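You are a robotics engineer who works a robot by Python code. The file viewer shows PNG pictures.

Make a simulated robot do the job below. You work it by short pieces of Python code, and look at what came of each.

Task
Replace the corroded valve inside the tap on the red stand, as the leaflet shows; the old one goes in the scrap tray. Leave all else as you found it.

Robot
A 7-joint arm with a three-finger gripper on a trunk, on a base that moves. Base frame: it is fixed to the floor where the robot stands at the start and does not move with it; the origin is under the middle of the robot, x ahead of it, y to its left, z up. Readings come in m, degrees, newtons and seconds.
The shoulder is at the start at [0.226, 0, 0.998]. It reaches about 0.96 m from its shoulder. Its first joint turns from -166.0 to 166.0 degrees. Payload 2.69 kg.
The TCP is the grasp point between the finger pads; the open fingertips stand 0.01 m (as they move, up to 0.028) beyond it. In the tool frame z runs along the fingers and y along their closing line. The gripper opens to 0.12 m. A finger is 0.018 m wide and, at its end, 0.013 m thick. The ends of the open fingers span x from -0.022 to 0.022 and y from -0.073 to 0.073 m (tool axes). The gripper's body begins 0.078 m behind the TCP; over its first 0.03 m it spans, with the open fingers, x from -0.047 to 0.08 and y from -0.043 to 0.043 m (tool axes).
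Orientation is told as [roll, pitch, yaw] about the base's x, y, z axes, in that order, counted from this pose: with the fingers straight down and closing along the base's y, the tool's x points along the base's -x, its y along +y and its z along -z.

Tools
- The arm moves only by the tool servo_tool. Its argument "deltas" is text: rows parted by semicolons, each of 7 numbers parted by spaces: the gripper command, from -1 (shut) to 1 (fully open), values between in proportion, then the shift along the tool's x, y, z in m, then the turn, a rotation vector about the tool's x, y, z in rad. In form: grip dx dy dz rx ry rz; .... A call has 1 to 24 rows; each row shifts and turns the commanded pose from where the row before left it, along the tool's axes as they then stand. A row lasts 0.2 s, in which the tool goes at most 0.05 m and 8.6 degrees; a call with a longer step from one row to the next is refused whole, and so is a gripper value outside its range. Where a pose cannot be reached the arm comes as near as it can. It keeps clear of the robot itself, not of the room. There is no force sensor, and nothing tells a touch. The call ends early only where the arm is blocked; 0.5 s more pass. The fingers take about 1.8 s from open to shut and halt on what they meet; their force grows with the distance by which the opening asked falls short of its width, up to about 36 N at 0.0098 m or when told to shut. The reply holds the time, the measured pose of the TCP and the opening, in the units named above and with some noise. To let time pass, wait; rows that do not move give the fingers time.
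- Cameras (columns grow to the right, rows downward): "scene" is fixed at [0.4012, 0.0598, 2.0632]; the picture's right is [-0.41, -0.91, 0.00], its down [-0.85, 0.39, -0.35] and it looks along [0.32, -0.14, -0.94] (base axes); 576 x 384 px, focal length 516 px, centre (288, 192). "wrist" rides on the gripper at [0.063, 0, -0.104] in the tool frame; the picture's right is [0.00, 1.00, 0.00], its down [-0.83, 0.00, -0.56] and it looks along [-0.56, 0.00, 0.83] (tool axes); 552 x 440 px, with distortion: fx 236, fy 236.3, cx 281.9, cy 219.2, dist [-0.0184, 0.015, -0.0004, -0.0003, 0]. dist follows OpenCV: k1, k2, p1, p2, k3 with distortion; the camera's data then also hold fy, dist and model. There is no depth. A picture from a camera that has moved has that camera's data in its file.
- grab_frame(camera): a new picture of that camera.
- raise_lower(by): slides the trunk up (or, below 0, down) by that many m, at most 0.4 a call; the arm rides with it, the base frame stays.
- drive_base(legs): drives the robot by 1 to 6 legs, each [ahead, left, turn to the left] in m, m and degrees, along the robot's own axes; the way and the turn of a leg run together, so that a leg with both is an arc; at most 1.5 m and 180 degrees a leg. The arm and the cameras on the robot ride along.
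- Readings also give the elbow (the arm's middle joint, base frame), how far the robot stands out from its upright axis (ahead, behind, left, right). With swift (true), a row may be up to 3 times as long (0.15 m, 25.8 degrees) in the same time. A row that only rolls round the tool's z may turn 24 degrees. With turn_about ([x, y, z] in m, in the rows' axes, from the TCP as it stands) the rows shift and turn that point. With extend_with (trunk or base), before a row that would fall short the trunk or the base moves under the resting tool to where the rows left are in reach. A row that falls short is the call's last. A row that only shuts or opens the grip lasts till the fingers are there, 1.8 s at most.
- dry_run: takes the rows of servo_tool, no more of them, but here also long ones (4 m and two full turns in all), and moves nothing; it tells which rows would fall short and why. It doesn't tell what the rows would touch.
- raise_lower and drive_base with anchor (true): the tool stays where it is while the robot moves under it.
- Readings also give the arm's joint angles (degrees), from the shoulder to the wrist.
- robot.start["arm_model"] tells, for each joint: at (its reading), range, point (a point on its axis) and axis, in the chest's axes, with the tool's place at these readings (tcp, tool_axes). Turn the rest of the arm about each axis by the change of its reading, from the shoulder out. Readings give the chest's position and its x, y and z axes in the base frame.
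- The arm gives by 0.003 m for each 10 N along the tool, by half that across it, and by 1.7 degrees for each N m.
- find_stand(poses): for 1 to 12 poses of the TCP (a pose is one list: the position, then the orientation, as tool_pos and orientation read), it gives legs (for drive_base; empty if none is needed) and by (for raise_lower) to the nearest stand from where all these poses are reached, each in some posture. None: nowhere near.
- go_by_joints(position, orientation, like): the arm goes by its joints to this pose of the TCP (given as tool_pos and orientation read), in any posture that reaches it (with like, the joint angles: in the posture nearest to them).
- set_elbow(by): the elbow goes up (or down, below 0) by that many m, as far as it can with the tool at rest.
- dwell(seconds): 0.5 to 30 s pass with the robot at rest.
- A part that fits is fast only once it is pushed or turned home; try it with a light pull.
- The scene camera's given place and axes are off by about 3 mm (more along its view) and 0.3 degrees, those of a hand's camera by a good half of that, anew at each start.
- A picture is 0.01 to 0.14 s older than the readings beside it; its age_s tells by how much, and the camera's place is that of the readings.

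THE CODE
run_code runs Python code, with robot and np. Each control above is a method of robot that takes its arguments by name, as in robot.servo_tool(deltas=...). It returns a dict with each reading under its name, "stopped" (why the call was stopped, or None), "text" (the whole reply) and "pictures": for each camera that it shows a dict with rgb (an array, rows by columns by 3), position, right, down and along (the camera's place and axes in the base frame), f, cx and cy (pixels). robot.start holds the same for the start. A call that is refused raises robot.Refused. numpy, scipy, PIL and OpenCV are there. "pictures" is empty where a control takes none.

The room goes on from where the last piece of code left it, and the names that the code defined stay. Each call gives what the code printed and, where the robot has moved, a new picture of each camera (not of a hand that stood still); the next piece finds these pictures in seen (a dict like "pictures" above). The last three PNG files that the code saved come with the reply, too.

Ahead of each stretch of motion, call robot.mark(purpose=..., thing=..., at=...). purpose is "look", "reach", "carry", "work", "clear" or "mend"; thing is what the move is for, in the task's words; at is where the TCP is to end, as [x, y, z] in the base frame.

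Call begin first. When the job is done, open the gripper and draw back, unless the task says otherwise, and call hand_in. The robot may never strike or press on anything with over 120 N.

Request:
begin()

```text
The code runs in /workdir/runs/start0.
time: 0.0
tool_pos: [0.4077, 0.2859, 1.0729]
orientation: [0.0, 0.0, 0.0]
finger_gap: 0.1202
joint angles: [4.3, 109.9, -51.7, 112.5, -53.9, 114.1, -56.9]
elbow: [0.5591, 0.0024, 1.1375]
trunk travel left (down, up): [-0.575, 0.038]
robot x, y, heading: [-0.0034, 0.0011, 0.1]
stands out: [0.633, 0.306, 0.368, 0.306]
chest position: [0.1262, -0.0, 0.998]
chest axes: [[1.0, 0.0, 0.0], [0.0, 1.0, 0.0], [0.0, 0.0, 1.0]]
at 0 s; pictures: scene, wrist
```

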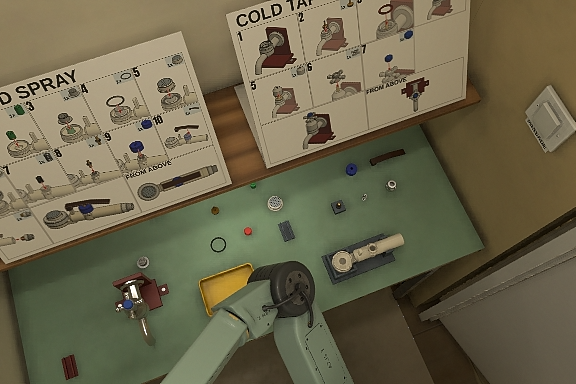

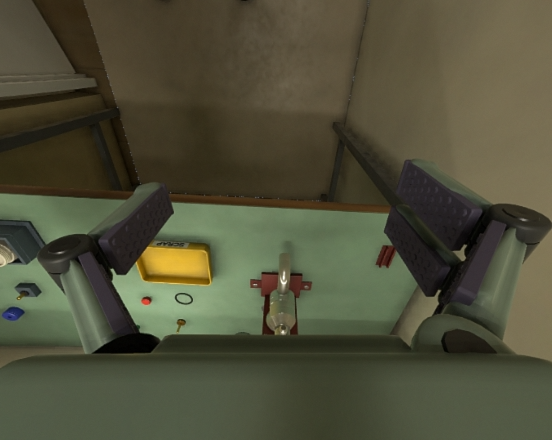

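```python
from PIL import Image
import cv2, json
s=robot.start
print(s.keys())
print(s['text'])
print(s['arm_model'])
for k,p in s['pictures'].items():
    print(k,{a:b for a,b in p.items() if a!='rgb'})
im=Image.fromarray(s['pictures']['scene']['rgb'])
im.resize((1728,1152),Image.LANCZOS).save('scene_big.png')
im.crop((220,0,480,175)).resize((1560,1050),Image.LANCZOS).save('leaf.png')
im=Image.fromarray(s['pictures']['wrist']['rgb'])
im.resize((1656,1320),Image.LANCZOS).save('wrist_big.png')
```

```text
dict_keys(['stopped', 'text', 'time', 'tool_pos', 'orientation', 'finger_gap', 'joint angles', 'elbow', 'trunk travel left (down, up)', 'robot x, y, heading', 'stands out', 'chest position', 'chest axes', 'pictures', 'arm_model'])
time: 0.0
tool_pos: [0.4077, 0.2859, 1.0729]
orientation: [0.0, 0.0, 0.0]
finger_gap: 0.1202
joint angles: [4.3, 109.9, -51.7, 112.5, -53.9, 114.1, -56.9]
elbow: [0.5591, 0.0024, 1.1375]
trunk travel left (down, up): [-0.575, 0.038]
robot x, y, heading: [-0.0034, 0.0011, 0.1]
stands out: [0.633, 0.306, 0.368, 0.306]
chest position: [0.1262, -0.0, 0.998]
chest axes: [[1.0, 0.0, 0.0], [0.0, 1.0, 0.0], [0.0, 0.0, 1.0]]
{'at': [4.3, 109.93, -51.67, 112.5, -53.88, 114.09, -56.85], 'range': [[-164.0, 164.0], [-66.0, 124.0], [-147.0, 147.0], [2.0, 147.0], [-164.0, 164.0], [-115.0, 115.0], [-172.0, 172.0]], 'point': [[0.1, 0.0, 0.1], [0.1, 0.0, 0.0], [0.2012, -0.0076, 0.0368], [0.4321, 0.0028, 0.1433], [0.4031, 0.0993, 0.2093], [0.2809, 0.2864, 0.3092], [0.2809, 0.2864, 0.2392]], 'axis': [[0.0, 0.0, -1.0], [-0.075, -0.9972, 0.0], [0.9374, -0.0705, 0.3409], [-0.3132, -0.5984, 0.7375], [-0.4992, 0.7643, 0.4082], [-0.8372, -0.5469, 0.0], [0.0, -0.0001, -1.0]], 'slides': [False, False, False, False, False, False, False], 'tcp': [0.2809, 0.2864, 0.0738], 'tool_axes':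 [[-1.0, -0.0001, 0.0], [-0.0001, 1.0, -0.0001], [0.0, -0.0001, -1.0]]}
scene {'position': array([0.4012, 0.0598, 2.0632]), 'right': array([-0.4115, -0.9114,  0.    ]), 'down': array([-0.8531,  0.3852, -0.352 ]), 'along': array([ 0.3208, -0.1449, -0.936 ]), 'f': 516.0, 'cx': 288.0, 'cy': 192.0, 'age_s': 0.046}
wrist {'position': array([0.3448, 0.2842, 1.1777]), 'right': array([-0.0042,  1.    , -0.    ]), 'down': array([0.8321, 0.0034, 0.5546]), 'along': array([ 0.5546,  0.0024, -0.8321]), 'f': 236.0, 'cx': 281.9, 'cy': 219.2, 'fy': 236.3, 'dist': array([-0.0184,  0.015 , -0.0004, -0.0003,  0.    ]), 'model': 'radial', 'age_s': 0.046}
at 0 s; pictures: scene_big.png, leaf.png, wrist_big.png
```

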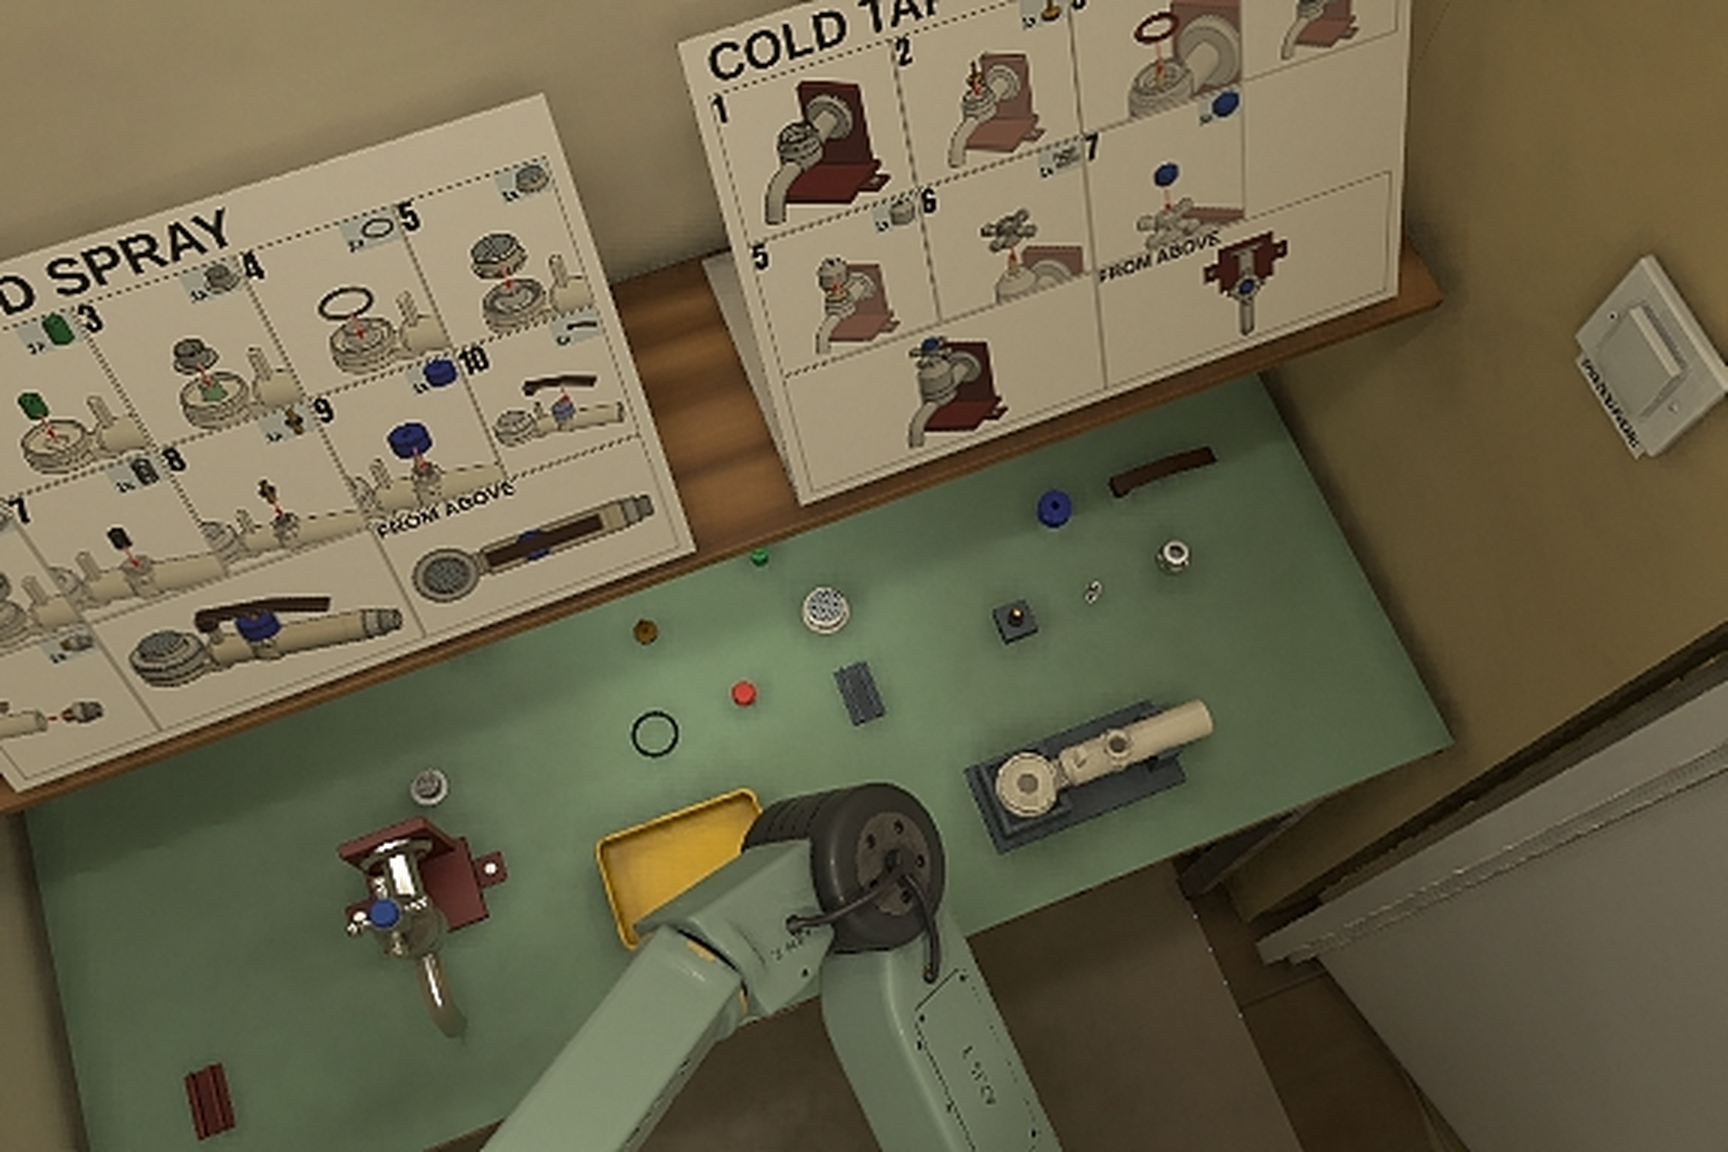

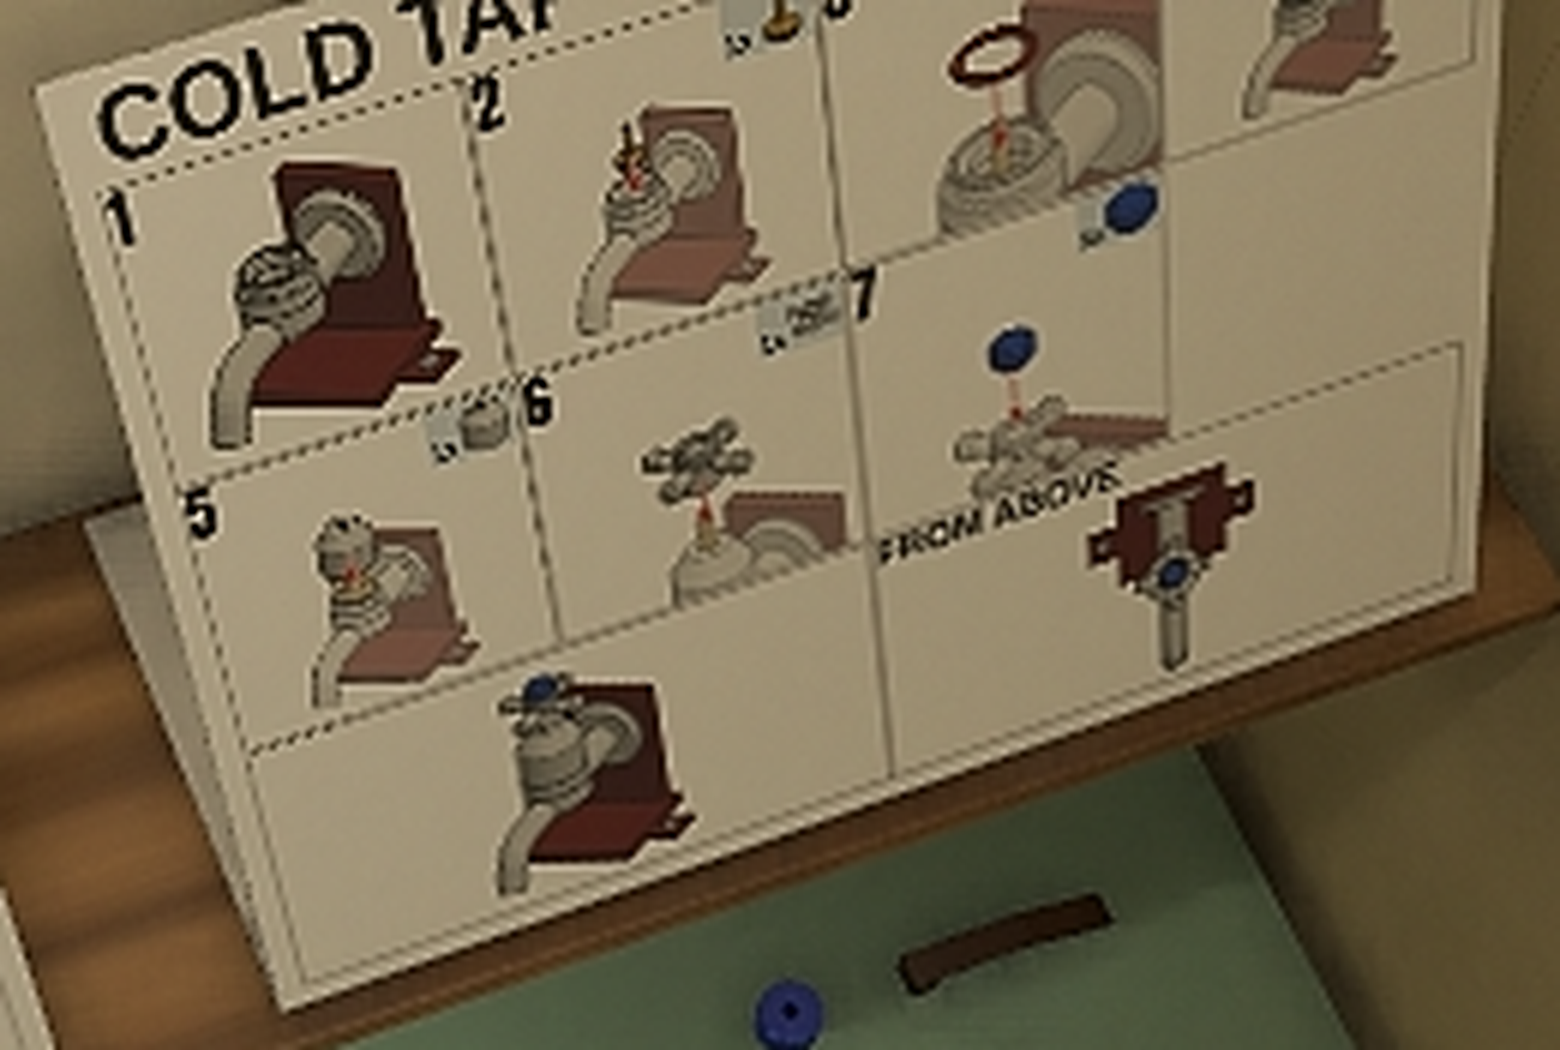

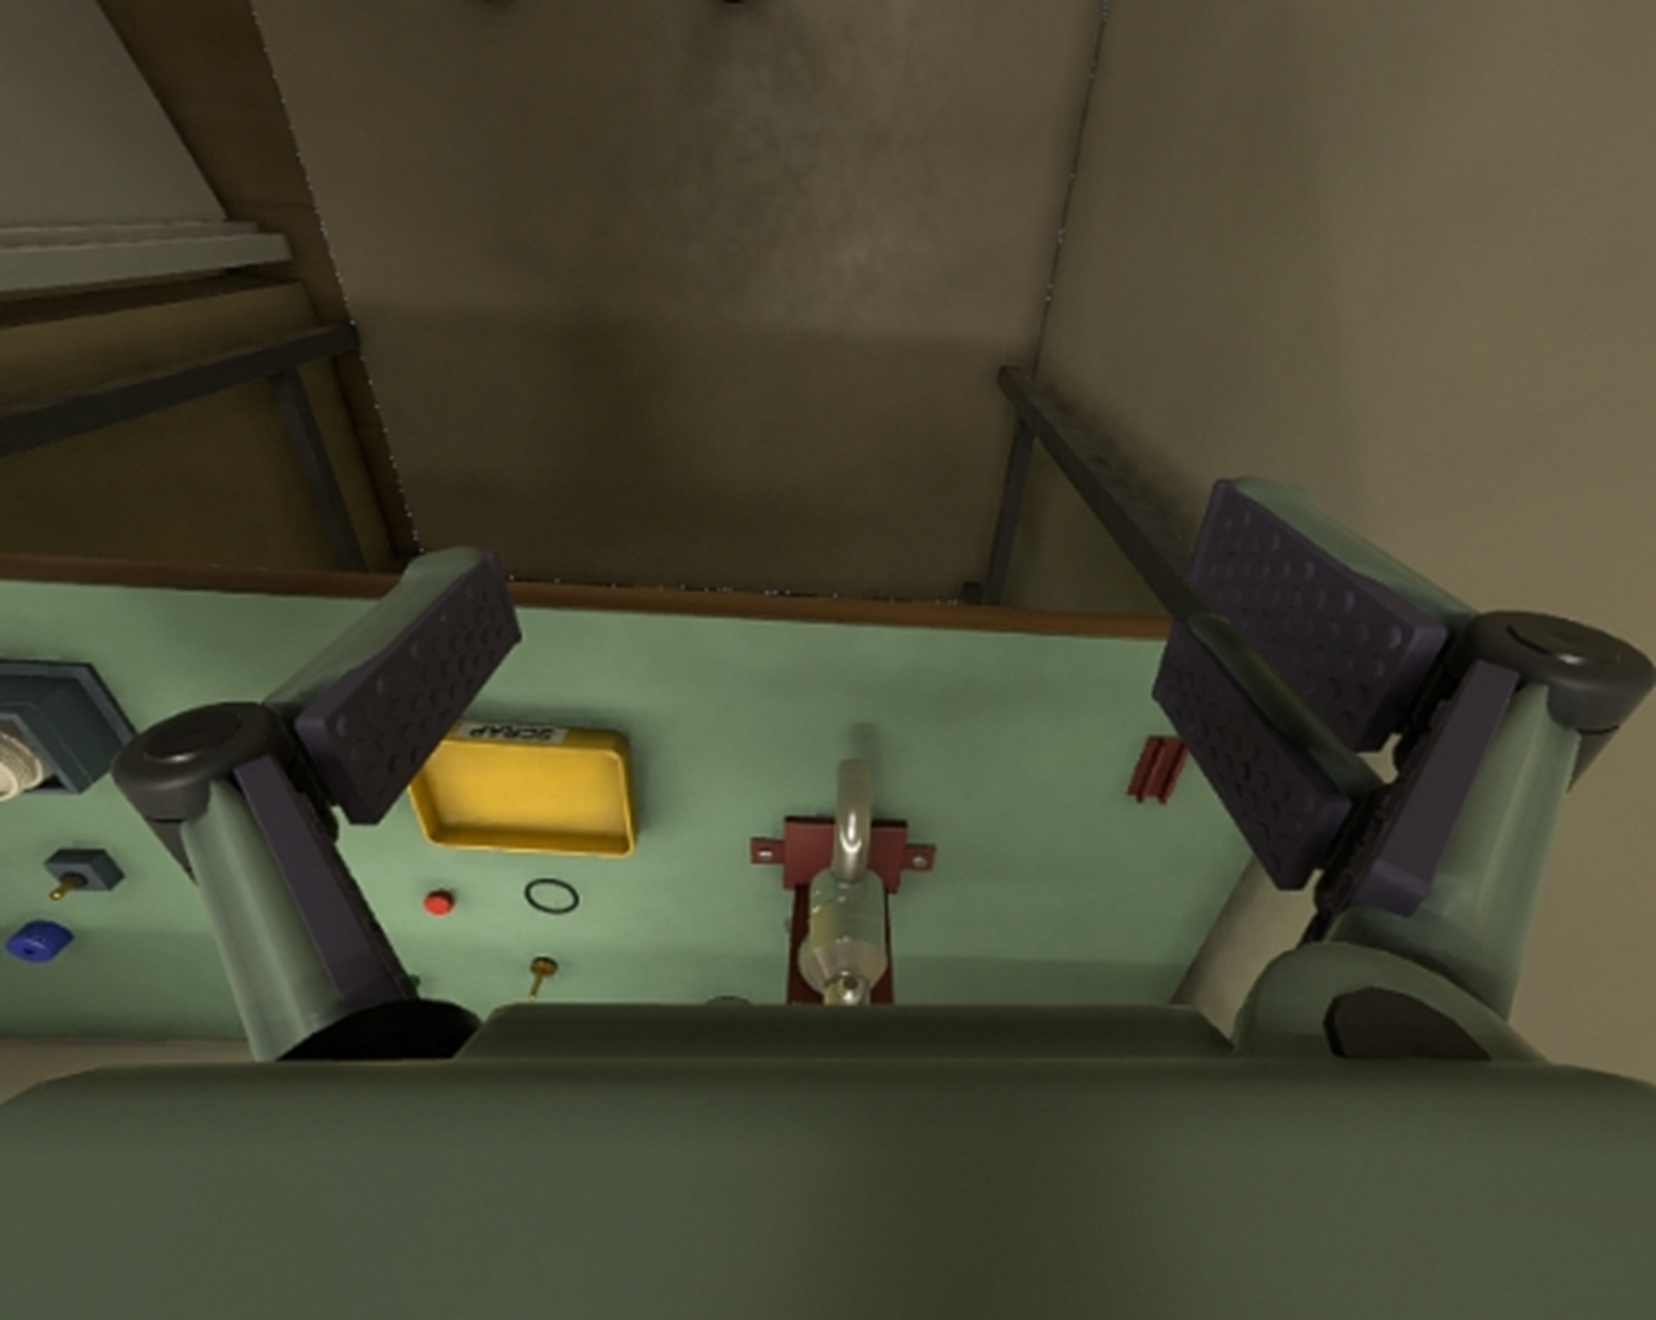

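```python
from scipy.spatial.transform import Rotation as Rot
import time
def grab(cam,n=1):
    ps=[robot.grab_frame(camera=cam)['pictures'][cam] for i in range(n)]
    p=dict(ps[-1]); p['rgb']=np.mean([q['rgb'].astype(float) for q in ps],0)
    for k in ('position','right','down','along'):
        p[k]=np.mean([q[k] for q in ps],0)
    return p
def Kof(p): return np.array([[p['f'],0,p['cx']],[0,p.get('fy',p['f']),p['cy']],[0,0,1.]])
def Rof(p):
    R=np.array([p['right'],p['down'],p['along']]).T
    u,_,vt=np.linalg.svd(R); return u@vt
def ray(p,u,v):
    d=np.array(p.get('dist',np.zeros(5)),float)
    xy=cv2.undistortPoints(np.array([[[u,v]]],float),Kof(p),d)[0,0]
    r=Rof(p)@np.array([xy[0],xy[1],1.]); return np.array(p['position']),r/np.linalg.norm(r)
def proj(p,X):
    X=np.atleast_2d(np.array(X,float)); c=(X-p['position'])@Rof(p)
    uv,_=cv2.projectPoints(c,np.zeros(3),np.zeros(3),Kof(p),np.array(p.get('dist',np.zeros(5)),float))
    return uv[:,0,:].squeeze()
def onz(p,u,v,z):
    o,r=ray(p,u,v); return o+r*(z-o[2])/r[2]
def tri(obs):
    A=np.zeros((3,3));b=np.zeros(3);rs=[]
    for p,u,v in obs:
        o,r=ray(p,u,v);M=np.eye(3)-np.outer(r,r);A+=M;b+=M@o;rs.append((o,M))
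    X=np.linalg.solve(A,b); return X,[round(float(np.linalg.norm(M@(X-o))),4) for o,M in rs]
def crop(p,box,sc,name,gain=1.0,grid=0,pts=None):
    a=np.clip(np.array(p['rgb'],float)*gain,0,255)
    x0,y0,x1,y1=box
    a=cv2.resize(a[y0:y1,x0:x1],None,fx=sc,fy=sc,interpolation=cv2.INTER_CUBIC)
    a=np.ascontiguousarray(np.clip(a,0,255).astype(np.uint8))
    if grid:
        for x in range((x0//grid+1)*grid,x1,grid):
            X=int((x-x0+.5)*sc); cv2.line(a,(X,0),(X,12),(255,255,0),1); cv2.putText(a,str(x),(X-14,26),0,.45,(255,255,0),1)
        for y in range((y0//grid+1)*grid,y1,grid):
            Y=int((y-y0+.5)*sc); cv2.line(a,(0,Y),(12,Y),(255,255,0),1); cv2.putText(a,str(y),(14,Y+5),0,.45,(255,255,0),1)
    if pts is not None:
        for u,v in np.atleast_2d(pts):
            cv2.circle(a,(int((u-x0+.5)*sc),int((v-y0+.5)*sc)),2,(255,0,255),-1)
    Image.fromarray(a).save(name); return a
S0=grab('scene',12); W0=grab('wrist',8)
crop(S0,(100,245,190,355),10,'a.png',1.4,10)
crop(W0,(235,230,330,345),10,'b.png',1.3,10)
crop(S0,(300,0,480,80),9,'c.png',1.4,10)
c=lambda x:(x+.5)/3-.5
for n,a,b in [('ring',(655,733),(552,896)),('red',(743,692),(438,903)),('valve',(646,632),(543,967)),('boltR',(490,869),(765,853)),('rest',(209,1100),(1158,768)),('blue',(1054,508),(38,944))]:
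    print(n,tri([(S0,c(a[0]),c(a[1])),(W0,c(b[0]),c(b[1]))]))
```

```text
ring (array([0.76079149, 0.08010095, 0.85765535]), [0.0018, 0.0018])
red (array([0.76103069, 0.00286171, 0.86406631]), [0.0021, 0.0021])
valve (array([0.84248876, 0.05532434, 0.85984745]), [0.0019, 0.0019])
boltR (array([0.71115468, 0.23483585, 0.86153686]), [0.0032, 0.0032])
rest (array([0.63936454, 0.48095636, 0.85496893]), [0.0043, 0.0043])
blue (array([ 0.80278912, -0.29609794,  0.86511912]), [0.0002, 0.0002])
at 0 s; pictures: a.png, b.png, c.png
```

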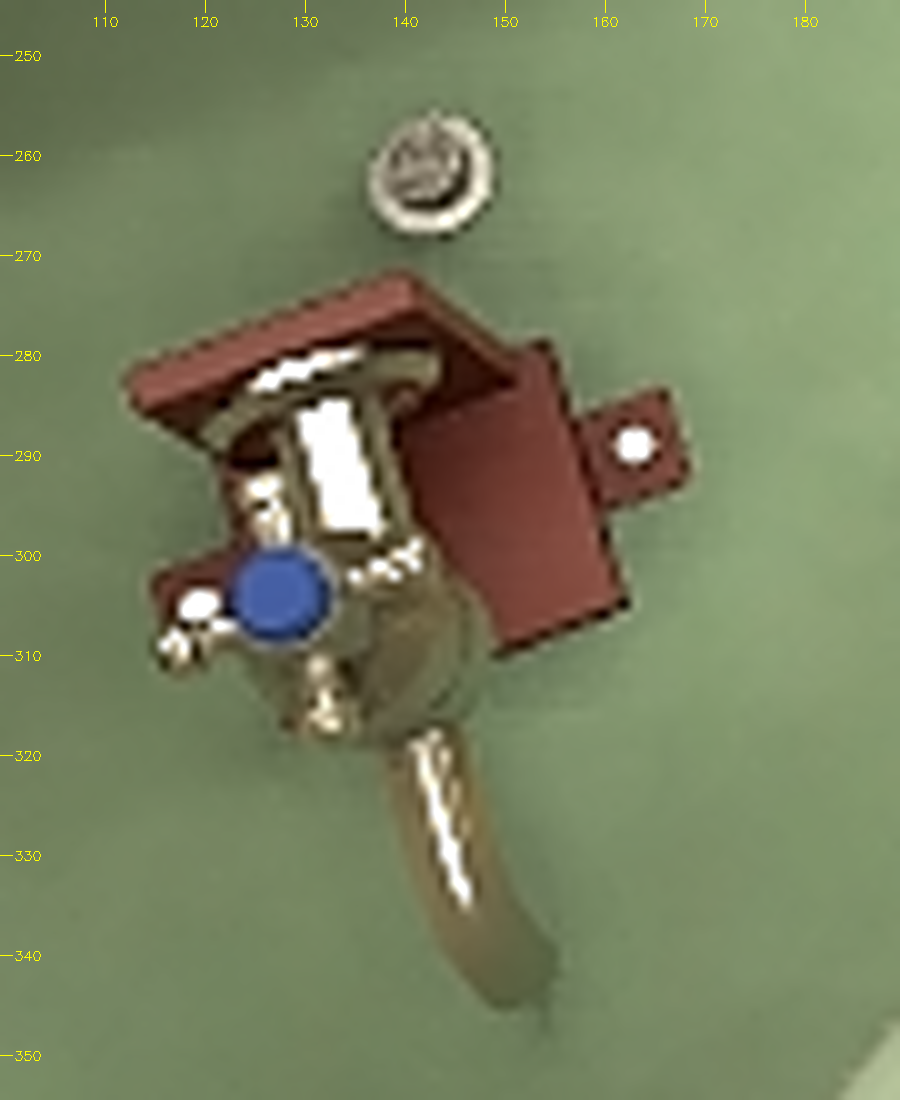

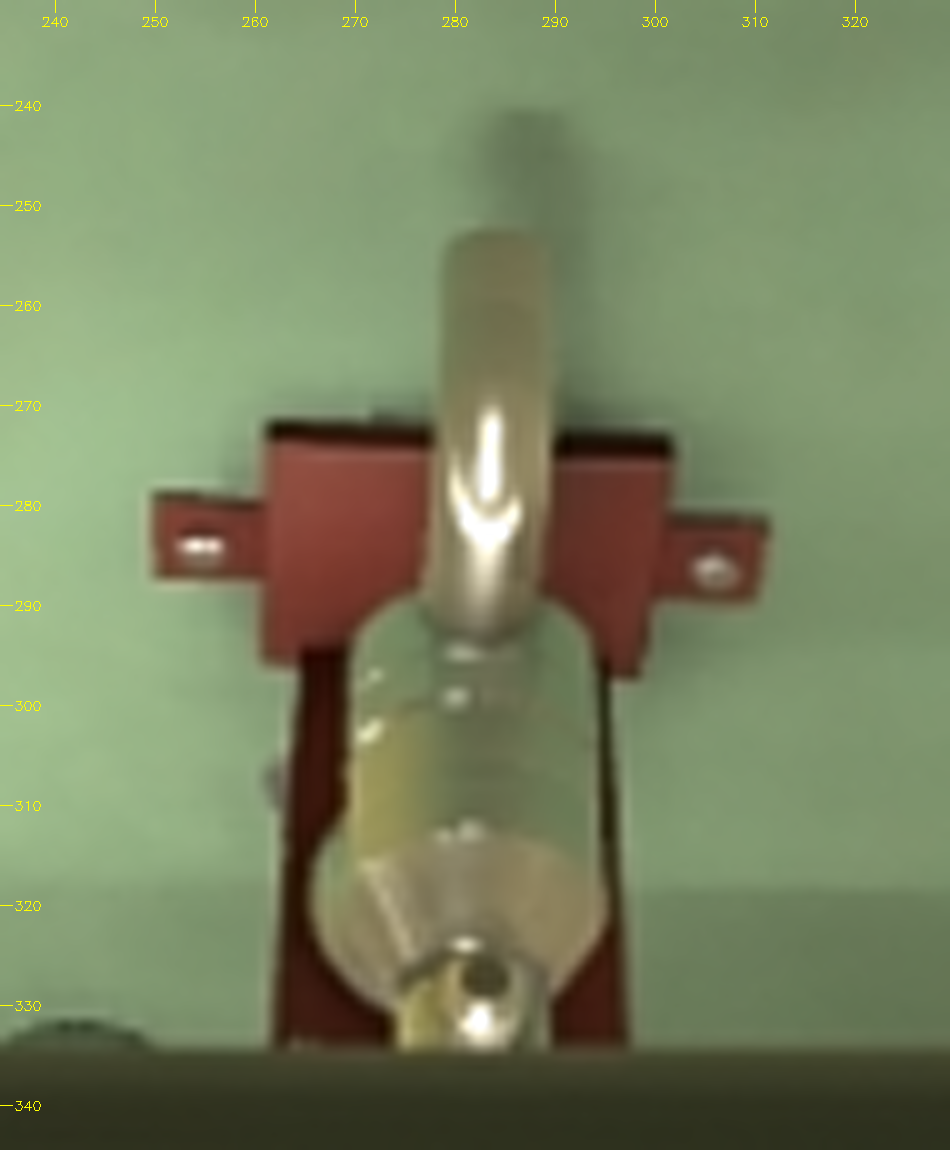

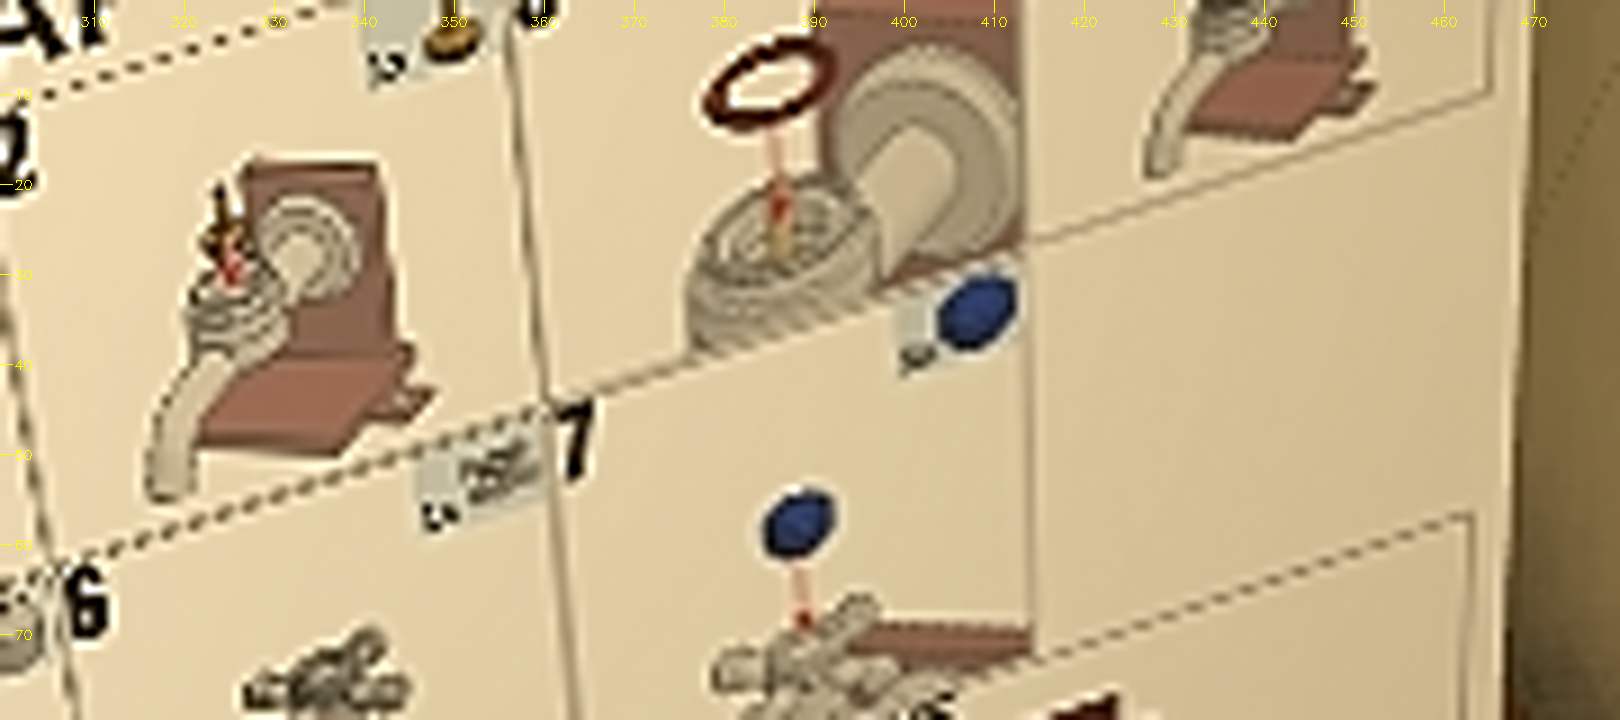

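```python
np.set_printoptions(precision=4,suppress=True)
for n,u,v in [('tableFR',1452,742),('tableR',1258,378),('tableL',25,820),('tableL2',90,1150),('front',975,935),('front2',440,1150),('tray1',597,843),('tray2',752,788),('tray3',630,948),('diffuser',429,787)]:
    print(n,onz(S0,c(u),c(v),0.855))
for z in (1.0,1.05,1.1,1.15,1.2,1.25,1.3):
    print(z,'shelf corner',onz(S0,c(1441),c(298),z),'left',onz(S0,c(0),c(805),z),'leafBL',onz(S0,c(803),c(504),z),'BR',onz(S0,c(1398),c(297),z))
for z in (0.97,0.99,1.01,1.03):
    print(z,onz(S0,127.3,303.7,z), onz(S0,126,278,z))
print(tri([(S0,131.6,316),(W0,282.5,328)]))
print(tri([(S0,150.5,344),(W0,284,254)]))
crop(S0,(180,160,420,300),6,'a.png',1.3,20)
crop(S0,(0,20,240,270),6,'b.png',1.3,20)
crop(W0,(0,200,230,345),7,'c.png',1.3,20)
```

```text
tableFR [ 0.4928 -0.498   0.855 ]
tableR [ 0.8434 -0.5177  0.855 ]
tableL [0.9012 0.5597 0.855 ]
tableL2 [0.6403 0.5742 0.855 ]
front [ 0.5132 -0.0834  0.855 ]
front2 [0.5349 0.3407 0.855 ]
tray1 [0.6988 0.1557 0.855 ]
tray2 [0.6892 0.0281 0.855 ]
tray3 [0.6129 0.1614 0.855 ]
diffuser [0.7954 0.2613 0.855 ]
1.0 shelf corner [ 0.7929 -0.6145  1.    ] left [0.8587 0.5131 1.    ] leafBL [ 0.8378 -0.0865  1.    ] BR [ 0.8076 -0.5842  1.    ]
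1.05 shelf corner [ 0.7744 -0.5828  1.05  ] left [0.8372 0.4917 1.05  ] leafBL [ 0.8172 -0.0796  1.05  ] BR [ 0.7885 -0.5539  1.05  ]
1.1 shelf corner [ 0.756  -0.5511  1.1   ] left [0.8157 0.4704 1.1   ] leafBL [ 0.7967 -0.0728  1.1   ] BR [ 0.7693 -0.5236  1.1   ]
1.15 shelf corner [ 0.7376 -0.5194  1.15  ] left [0.7942 0.4491 1.15  ] leafBL [ 0.7762 -0.0659  1.15  ] BR [ 0.7502 -0.4933  1.15  ]
1.2 shelf corner [ 0.7192 -0.4877  1.2   ] left [0.7727 0.4278 1.2   ] leafBL [ 0.7556 -0.059   1.2   ] BR [ 0.7311 -0.463   1.2   ]
1.25 shelf corner [ 0.7008 -0.456   1.25  ] left [0.7511 0.4065 1.25  ] leafBL [ 0.7351 -0.0521  1.25  ] BR [ 0.712  -0.4327  1.25  ]
1.3 shelf corner [ 0.6823 -0.4243  1.3   ] left [0.7296 0.3852 1.3   ] leafBL [ 0.7146 -0.0452  1.3   ] BR [ 0.6929 -0.4025  1.3   ]
0.97 [0.6866 0.2999 0.97  ] [0.7395 0.2856 0.97  ]
0.99 [0.6814 0.2955 0.99  ] [0.7333 0.2815 0.99  ]
1.01 [0.6762 0.2912 1.01  ] [0.7271 0.2774 1.01  ]
1.03 [0.671  0.2868 1.03  ] [0.7209 0.2732 1.03  ]
(array([0.6532, 0.2907, 0.9901]), [0.0045, 0.0045])
(array([0.6011, 0.2928, 0.8959]), [0.0044, 0.0044])
at 0 s; pictures: a.png, b.png, c.png
```

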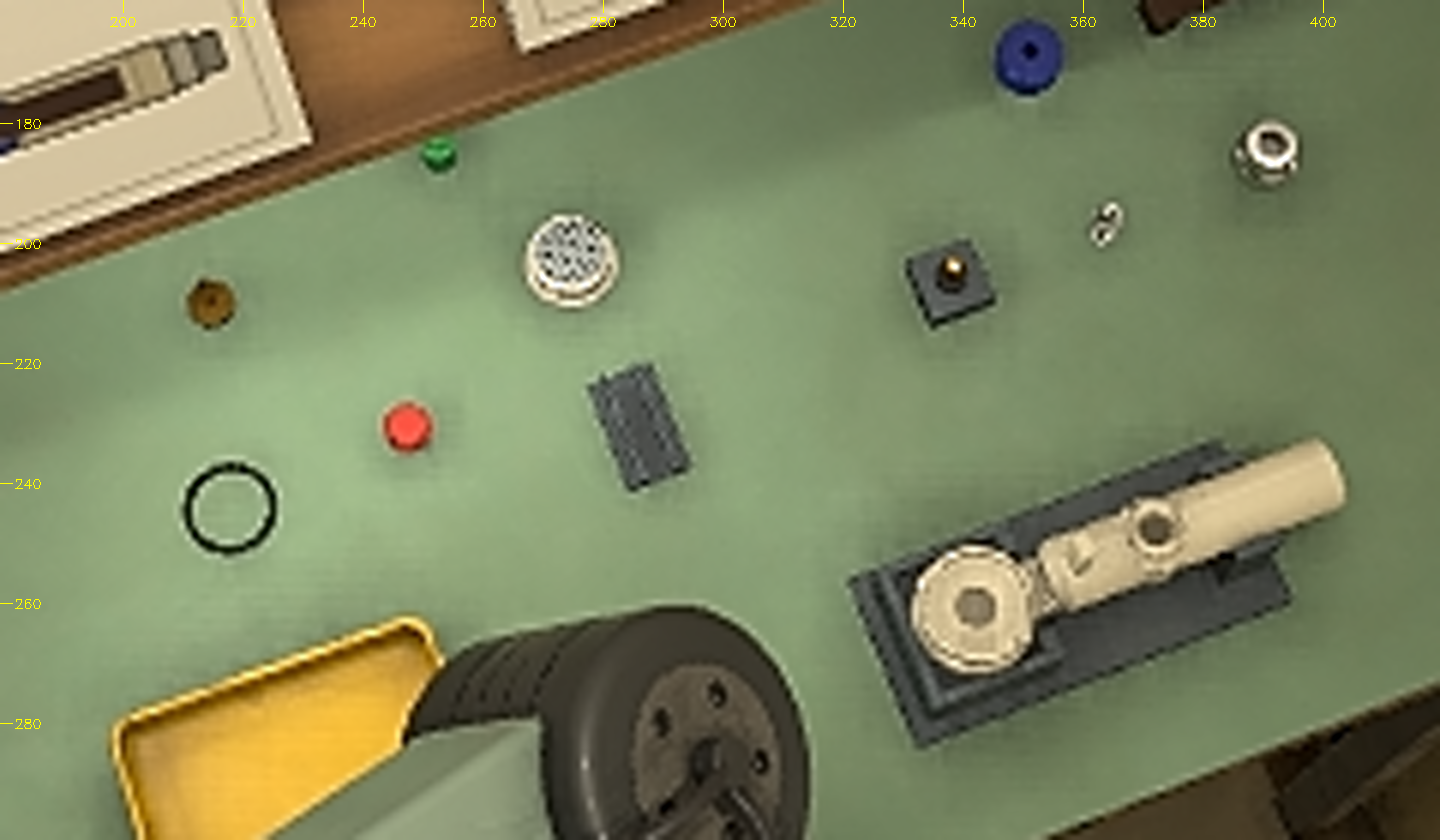

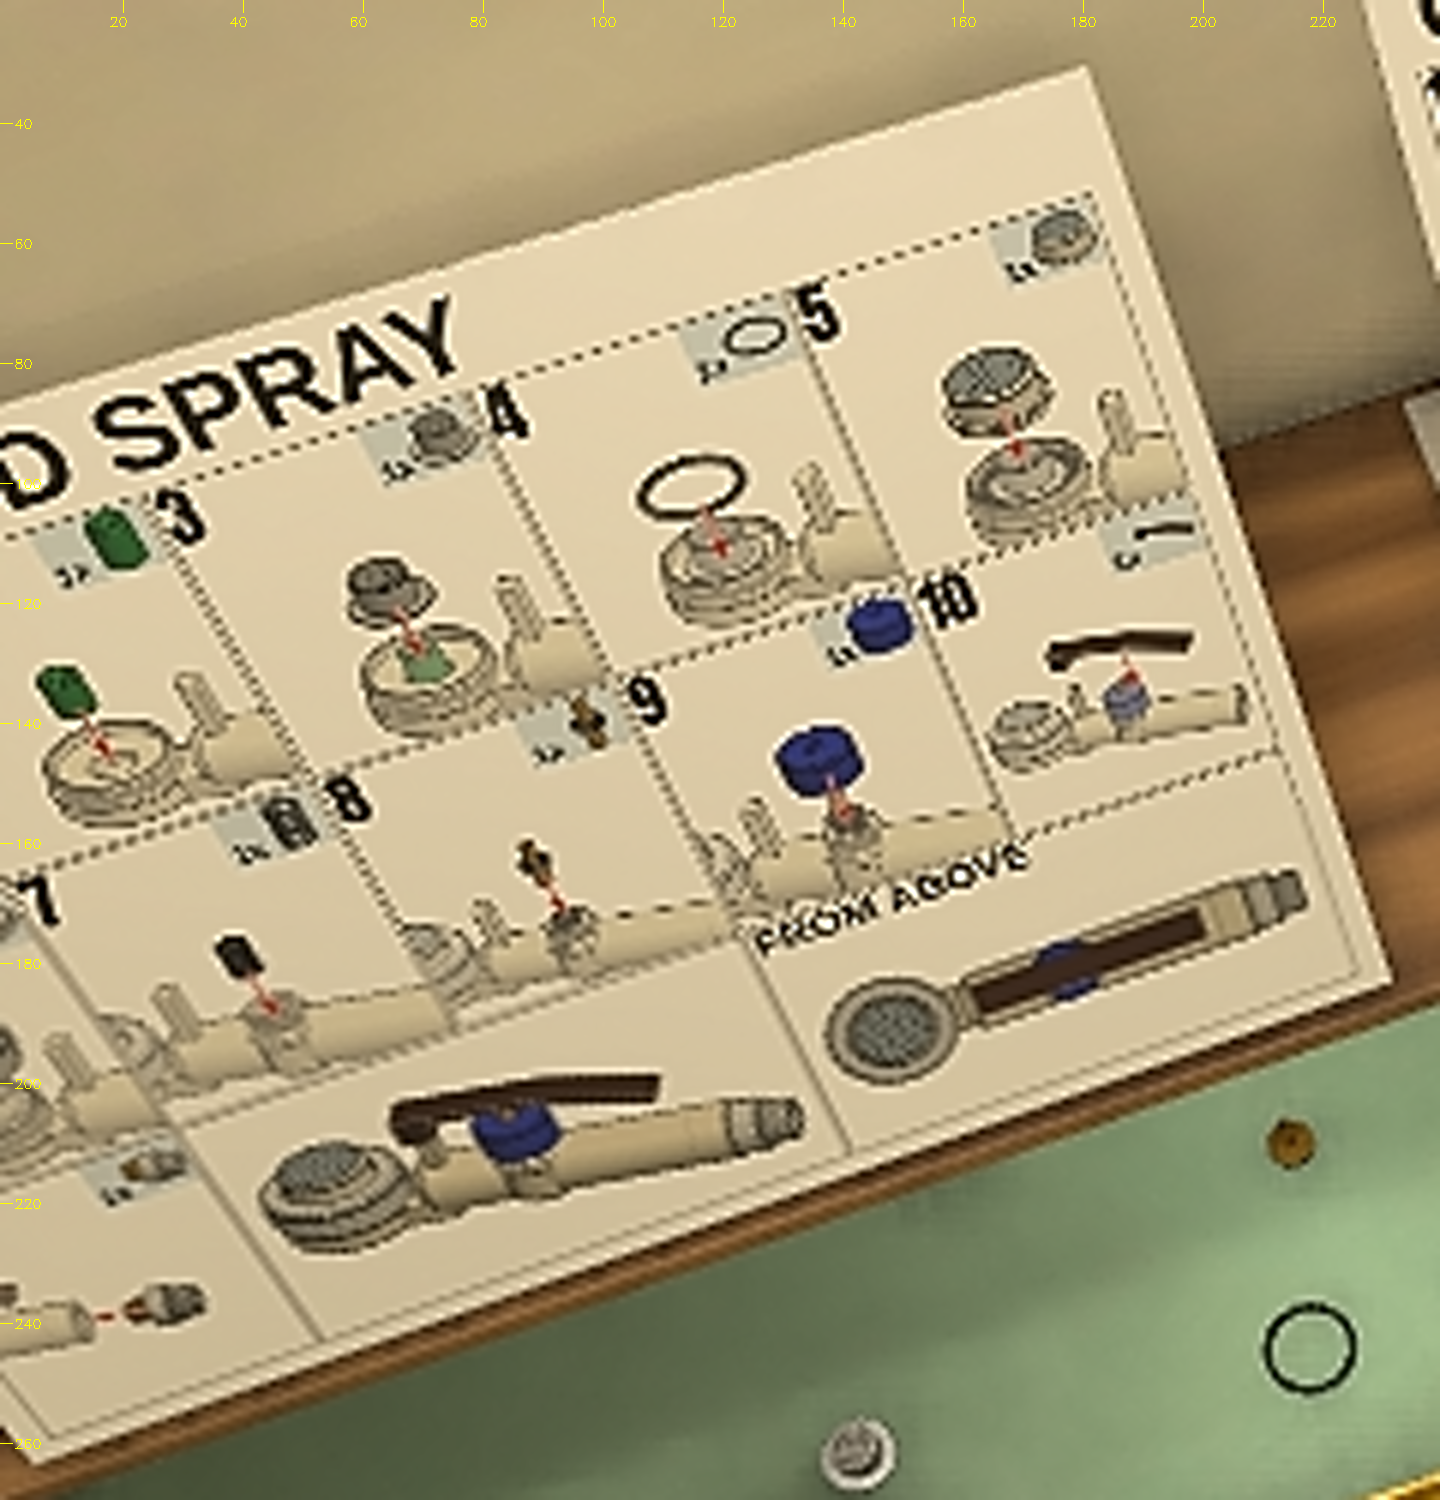

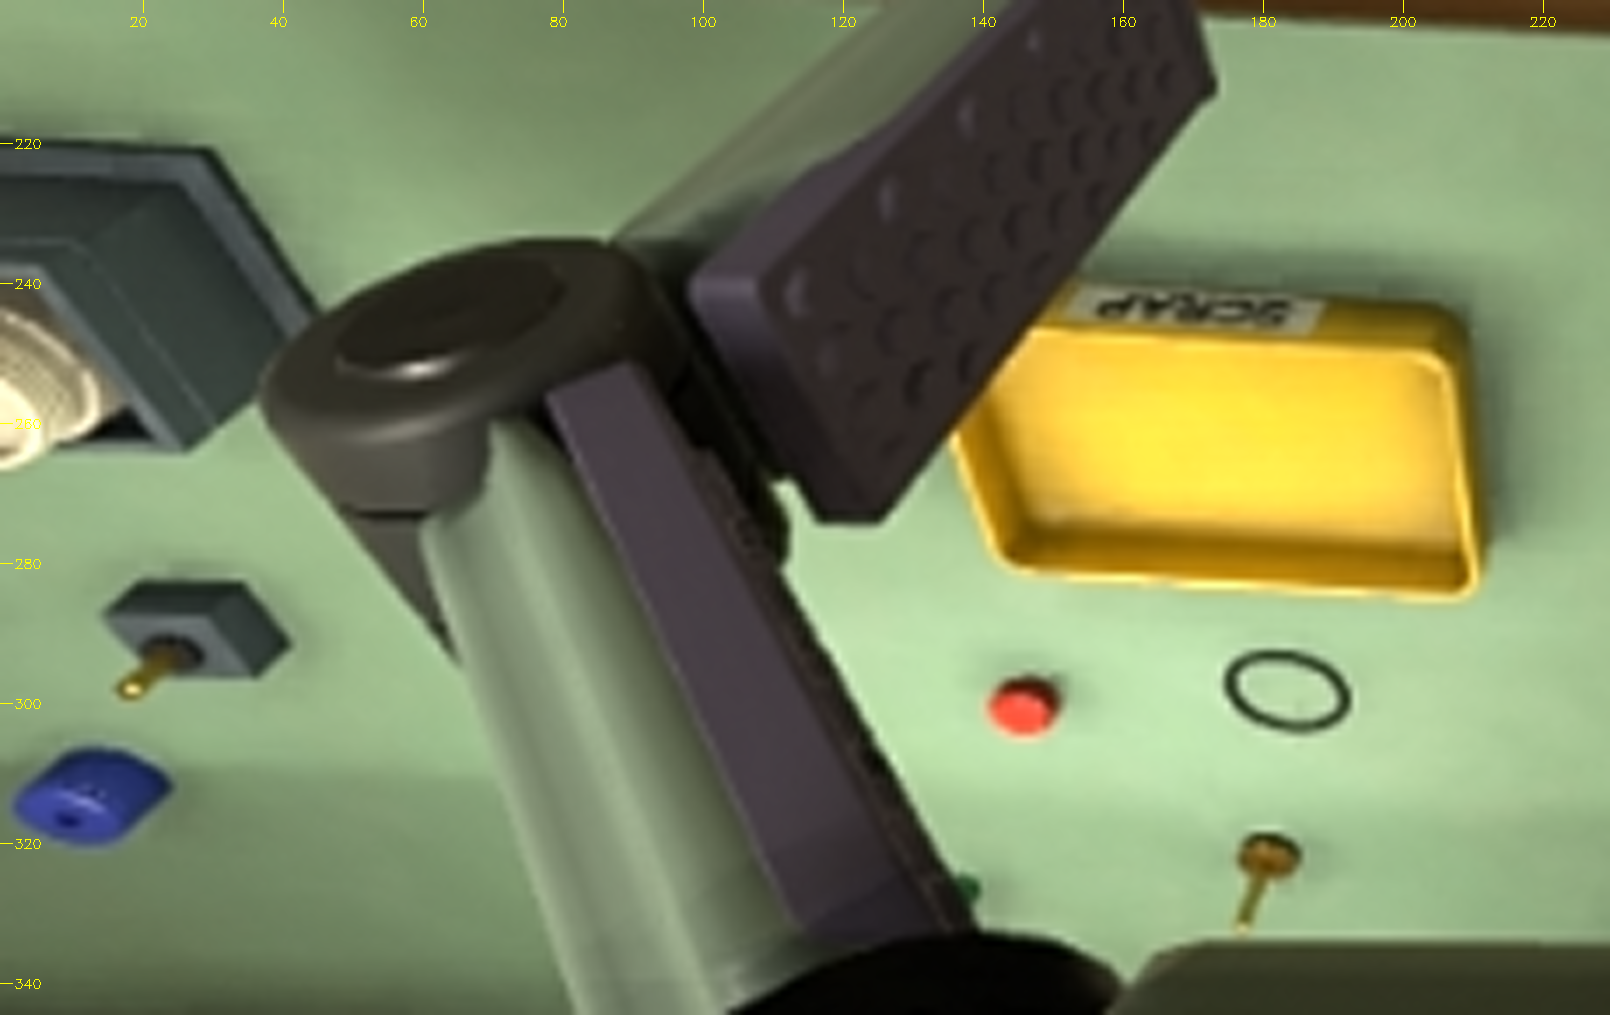

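```python
R0=np.diag([-1.,1,-1])
def Rori(o): return Rot.from_euler('xyz',o,degrees=True).as_matrix()@R0
def oriR(R): return Rot.from_matrix(R@R0.T).as_euler('xyz',degrees=True)
AM=robot.start['arm_model']
def fk(q,chest=np.array([0.1262,0,0.998])):
    T=np.eye(4); pts=[]
    for i in range(7):
        a=np.array(AM['axis'][i]);a/=np.linalg.norm(a);p=np.array(AM['point'][i])
        pts.append((T@np.r_[p,1])[:3]+chest)
        Ri=Rot.from_rotvec(a*np.radians(q[i]-AM['at'][i])).as_matrix()
        Ti=np.eye(4);Ti[:3,:3]=Ri;Ti[:3,3]=p-Ri@p;T=T@Ti
    return (T@np.r_[AM['tcp'],1])[:3]+chest, T[:3,:3]@np.array(AM['tool_axes']).T, np.array(pts)
class St: pass
st=St(); st.p=np.array(s['tool_pos']); st.R=Rori(s['orientation']); st.g=1.0; st.last=s
def gcmd(gap): return float(np.clip(gap/0.06-1,-1,1))
def path(wps,v=0.04,w=7.5,smooth=True):
    # wps: list of (pos,R,grip); returns list of poses, one per row
    P=[st.p]+[np.array(a[0],float) for a in wps]; Rs=[st.R]+[a[1] for a in wps]; G=[st.g]+[a[2] for a in wps]
    out=[]
    for i in range(len(wps)):
        vv=wps[i][3] if len(wps[i])>3 else v
        rv=Rot.from_matrix(Rs[i].T@Rs[i+1]).as_rotvec()
        d=np.linalg.norm(P[i+1]-P[i])
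        n=max(1,int(np.ceil(max(d/vv,np.degrees(np.linalg.norm(rv))/w)-1e-6)))
        for k in range(1,n+1):
            t=k/n
            out.append((P[i]+(P[i+1]-P[i])*t,Rs[i]@Rot.from_rotvec(rv*t).as_matrix(),G[i+1]))
    return out
def rows(poses,p=None,R=None):
    p=st.p if p is None else p; R=st.R if R is None else R; L=[]
    for q,Q,g in poses:
        d=R.T@(q-p); r=Rot.from_matrix(R.T@Q).as_rotvec()
        L.append('%.4f %.6f %.6f %.6f %.6f %.6f %.6f'%(g,*d,*r)); p,R=q,Q
    return L
def show(r):
    print('t',r['time'],'pos',r['tool_pos'],'ori',r['orientation'],'gap',r['finger_gap'],'| err mm',(np.array(r['tool_pos'])-st.p)*1000,'stopped',r['stopped'])
    print('  q',r['joint angles'],'elbow',r['elbow'],'trunk',r['trunk travel left (down, up)'])
def run(poses,**kw):
    for i in range(0,len(poses),24):
        ch=poses[i:i+24]
        r=robot.servo_tool(deltas='; '.join(rows(ch)),**kw)
        st.p,st.R,st.g=ch[-1]; st.last=r; show(r)
        if r['stopped']:
            print(r['text']); break
    return r
def dry(poses):
    if len(poses)>24:
        idx=np.unique(np.linspace(0,len(poses)-1,24).round().astype(int)); poses=[poses[i] for i in idx]
    r=robot.dry_run(deltas='; '.join(rows(poses))); print(r['text']); return r
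CAMp=np.array([0.063,0,-0.104])
CAMR=st.R.T@Rof(W0); print(CAMR, st.R.T@(W0['position']-st.p))
def camat(p,R):
    d=dict(W0); M=R@CAMR; d['position']=p+R@CAMp; d['right'],d['down'],d['along']=M.T; return d
# leaflet plane
zs=1.16
BL=onz(S0,c(803),c(504),zs); BR=onz(S0,c(1398),c(297),zs); e=(BR-BL)/np.linalg.norm(BR-BL)
o,r=ray(S0,c(679),c(45)); TL=o+r*((BL-o)@e)/(r@e); up=TL-BL; print(BL,BR,TL,np.linalg.norm(up),np.degrees(np.arccos(up[2]/np.linalg.norm(up))))
quad=np.array([BL,BR,BR+up,TL])
def sim(p,R):
    cm=camat(p,R); H=cv2.getPerspectiveTransform(proj(S0,quad).astype(np.float32),proj(cm,quad).astype(np.float32))
    a=cv2.warpPerspective(S0['rgb'].astype(np.uint8),H,(552,440)); 
    cv2.polylines(a,[proj(cm,quad).astype(np.int32)],True,(255,0,0),1)
    return (a*.65+W0['rgb']*.35).astype(np.uint8)
ims=[]
for p,o_ in [((0.66,-0.33,1.40),(0,-35,0)),((0.68,-0.33,1.42),(0,-45,0)),((0.68,-0.30,1.40),(0,-55,-10)),((0.70,-0.33,1.38),(0,-45,0))]:
    ims.append(sim(np.array(p),Rori(o_))); print(p,o_,Rori(o_)[:,2])
Image.fromarray(np.vstack([np.hstack(ims[:2]),np.hstack(ims[2:])])).save('a.png')
```

```text
[[ 0.0042 -0.8321 -0.5546]
 [ 1.      0.0034  0.0024]
 [-0.0001 -0.5546  0.8321]] [ 0.0629 -0.0017 -0.1048]
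[ 0.7721 -0.0645  1.16  ] [ 0.7464 -0.4873  1.16  ] [ 0.931  -0.0741  1.4124] 0.2983841291700127 32.24530276770988
(0.66, -0.33, 1.4) (0, -35, 0) [ 0.5736  0.     -0.8192]
(0.68, -0.33, 1.42) (0, -45, 0) [ 0.7071  0.     -0.7071]
(0.68, -0.3, 1.4) (0, -55, -10) [ 0.8067 -0.1422 -0.5736]
(0.7, -0.33, 1.38) (0, -45, 0) [ 0.7071  0.     -0.7071]
at 0 s; pictures: a.png
```

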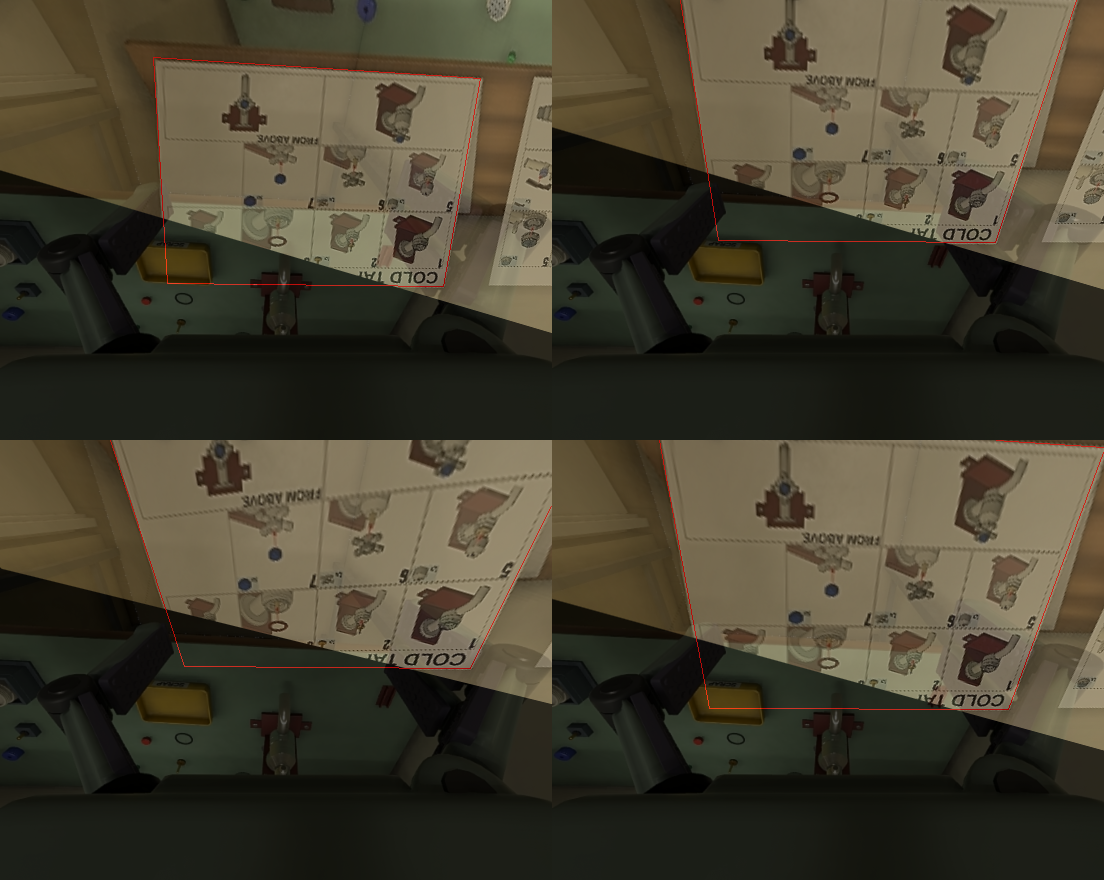

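```python
ims=[]
cands=[((0.76,-0.32,1.35),(0,-50,-8)),((0.78,-0.33,1.35),(0,-50,-8)),((0.76,-0.30,1.33),(0,-45,-10)),((0.74,-0.31,1.34),(0,-50,-8))]
nrm=np.cross(e,up/np.linalg.norm(up)); print(nrm)
for p,o_ in cands:
    ims.append(sim(np.array(p),Rori(o_))); print(p,o_,(np.array(p)-BL)@nrm)
    r=dry(path([(p,Rori(o_),1)]))
Image.fromarray(np.vstack([np.hstack(ims[:2]),np.hstack(ims[2:])])).save('a.png')
```

```text
[-0.8442  0.0512  0.5335]
(0.76, -0.32, 1.35) (0, -50, -8) 0.0984695481525296
would fall short: row 19 (row 19: joint 7 at its end (1 is at the shoulder); short by 0.02 m and 1.0 degrees; another posture of the arm reaches the last pose; with extend_with the robot looks for a place from which the rows are in reach)
(0.78, -0.33, 1.35) (0, -50, -8) 0.08107298731185263
would fall short: row 20 (row 20: joint 2, 7 at its end (1 is at the shoulder); short by 0.036 m and 2.0 degrees; another posture of the arm reaches the last pose; with extend_with the robot looks for a place from which the rows are in reach)
(0.76, -0.3, 1.33) (0, -45, -10) 0.0888229919720986
every row is in reach
(0.74, -0.31, 1.34) (0, -50, -8) 0.11053065719799571
every row is in reach
at 0 s; pictures: scene, wrist, a.png
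```

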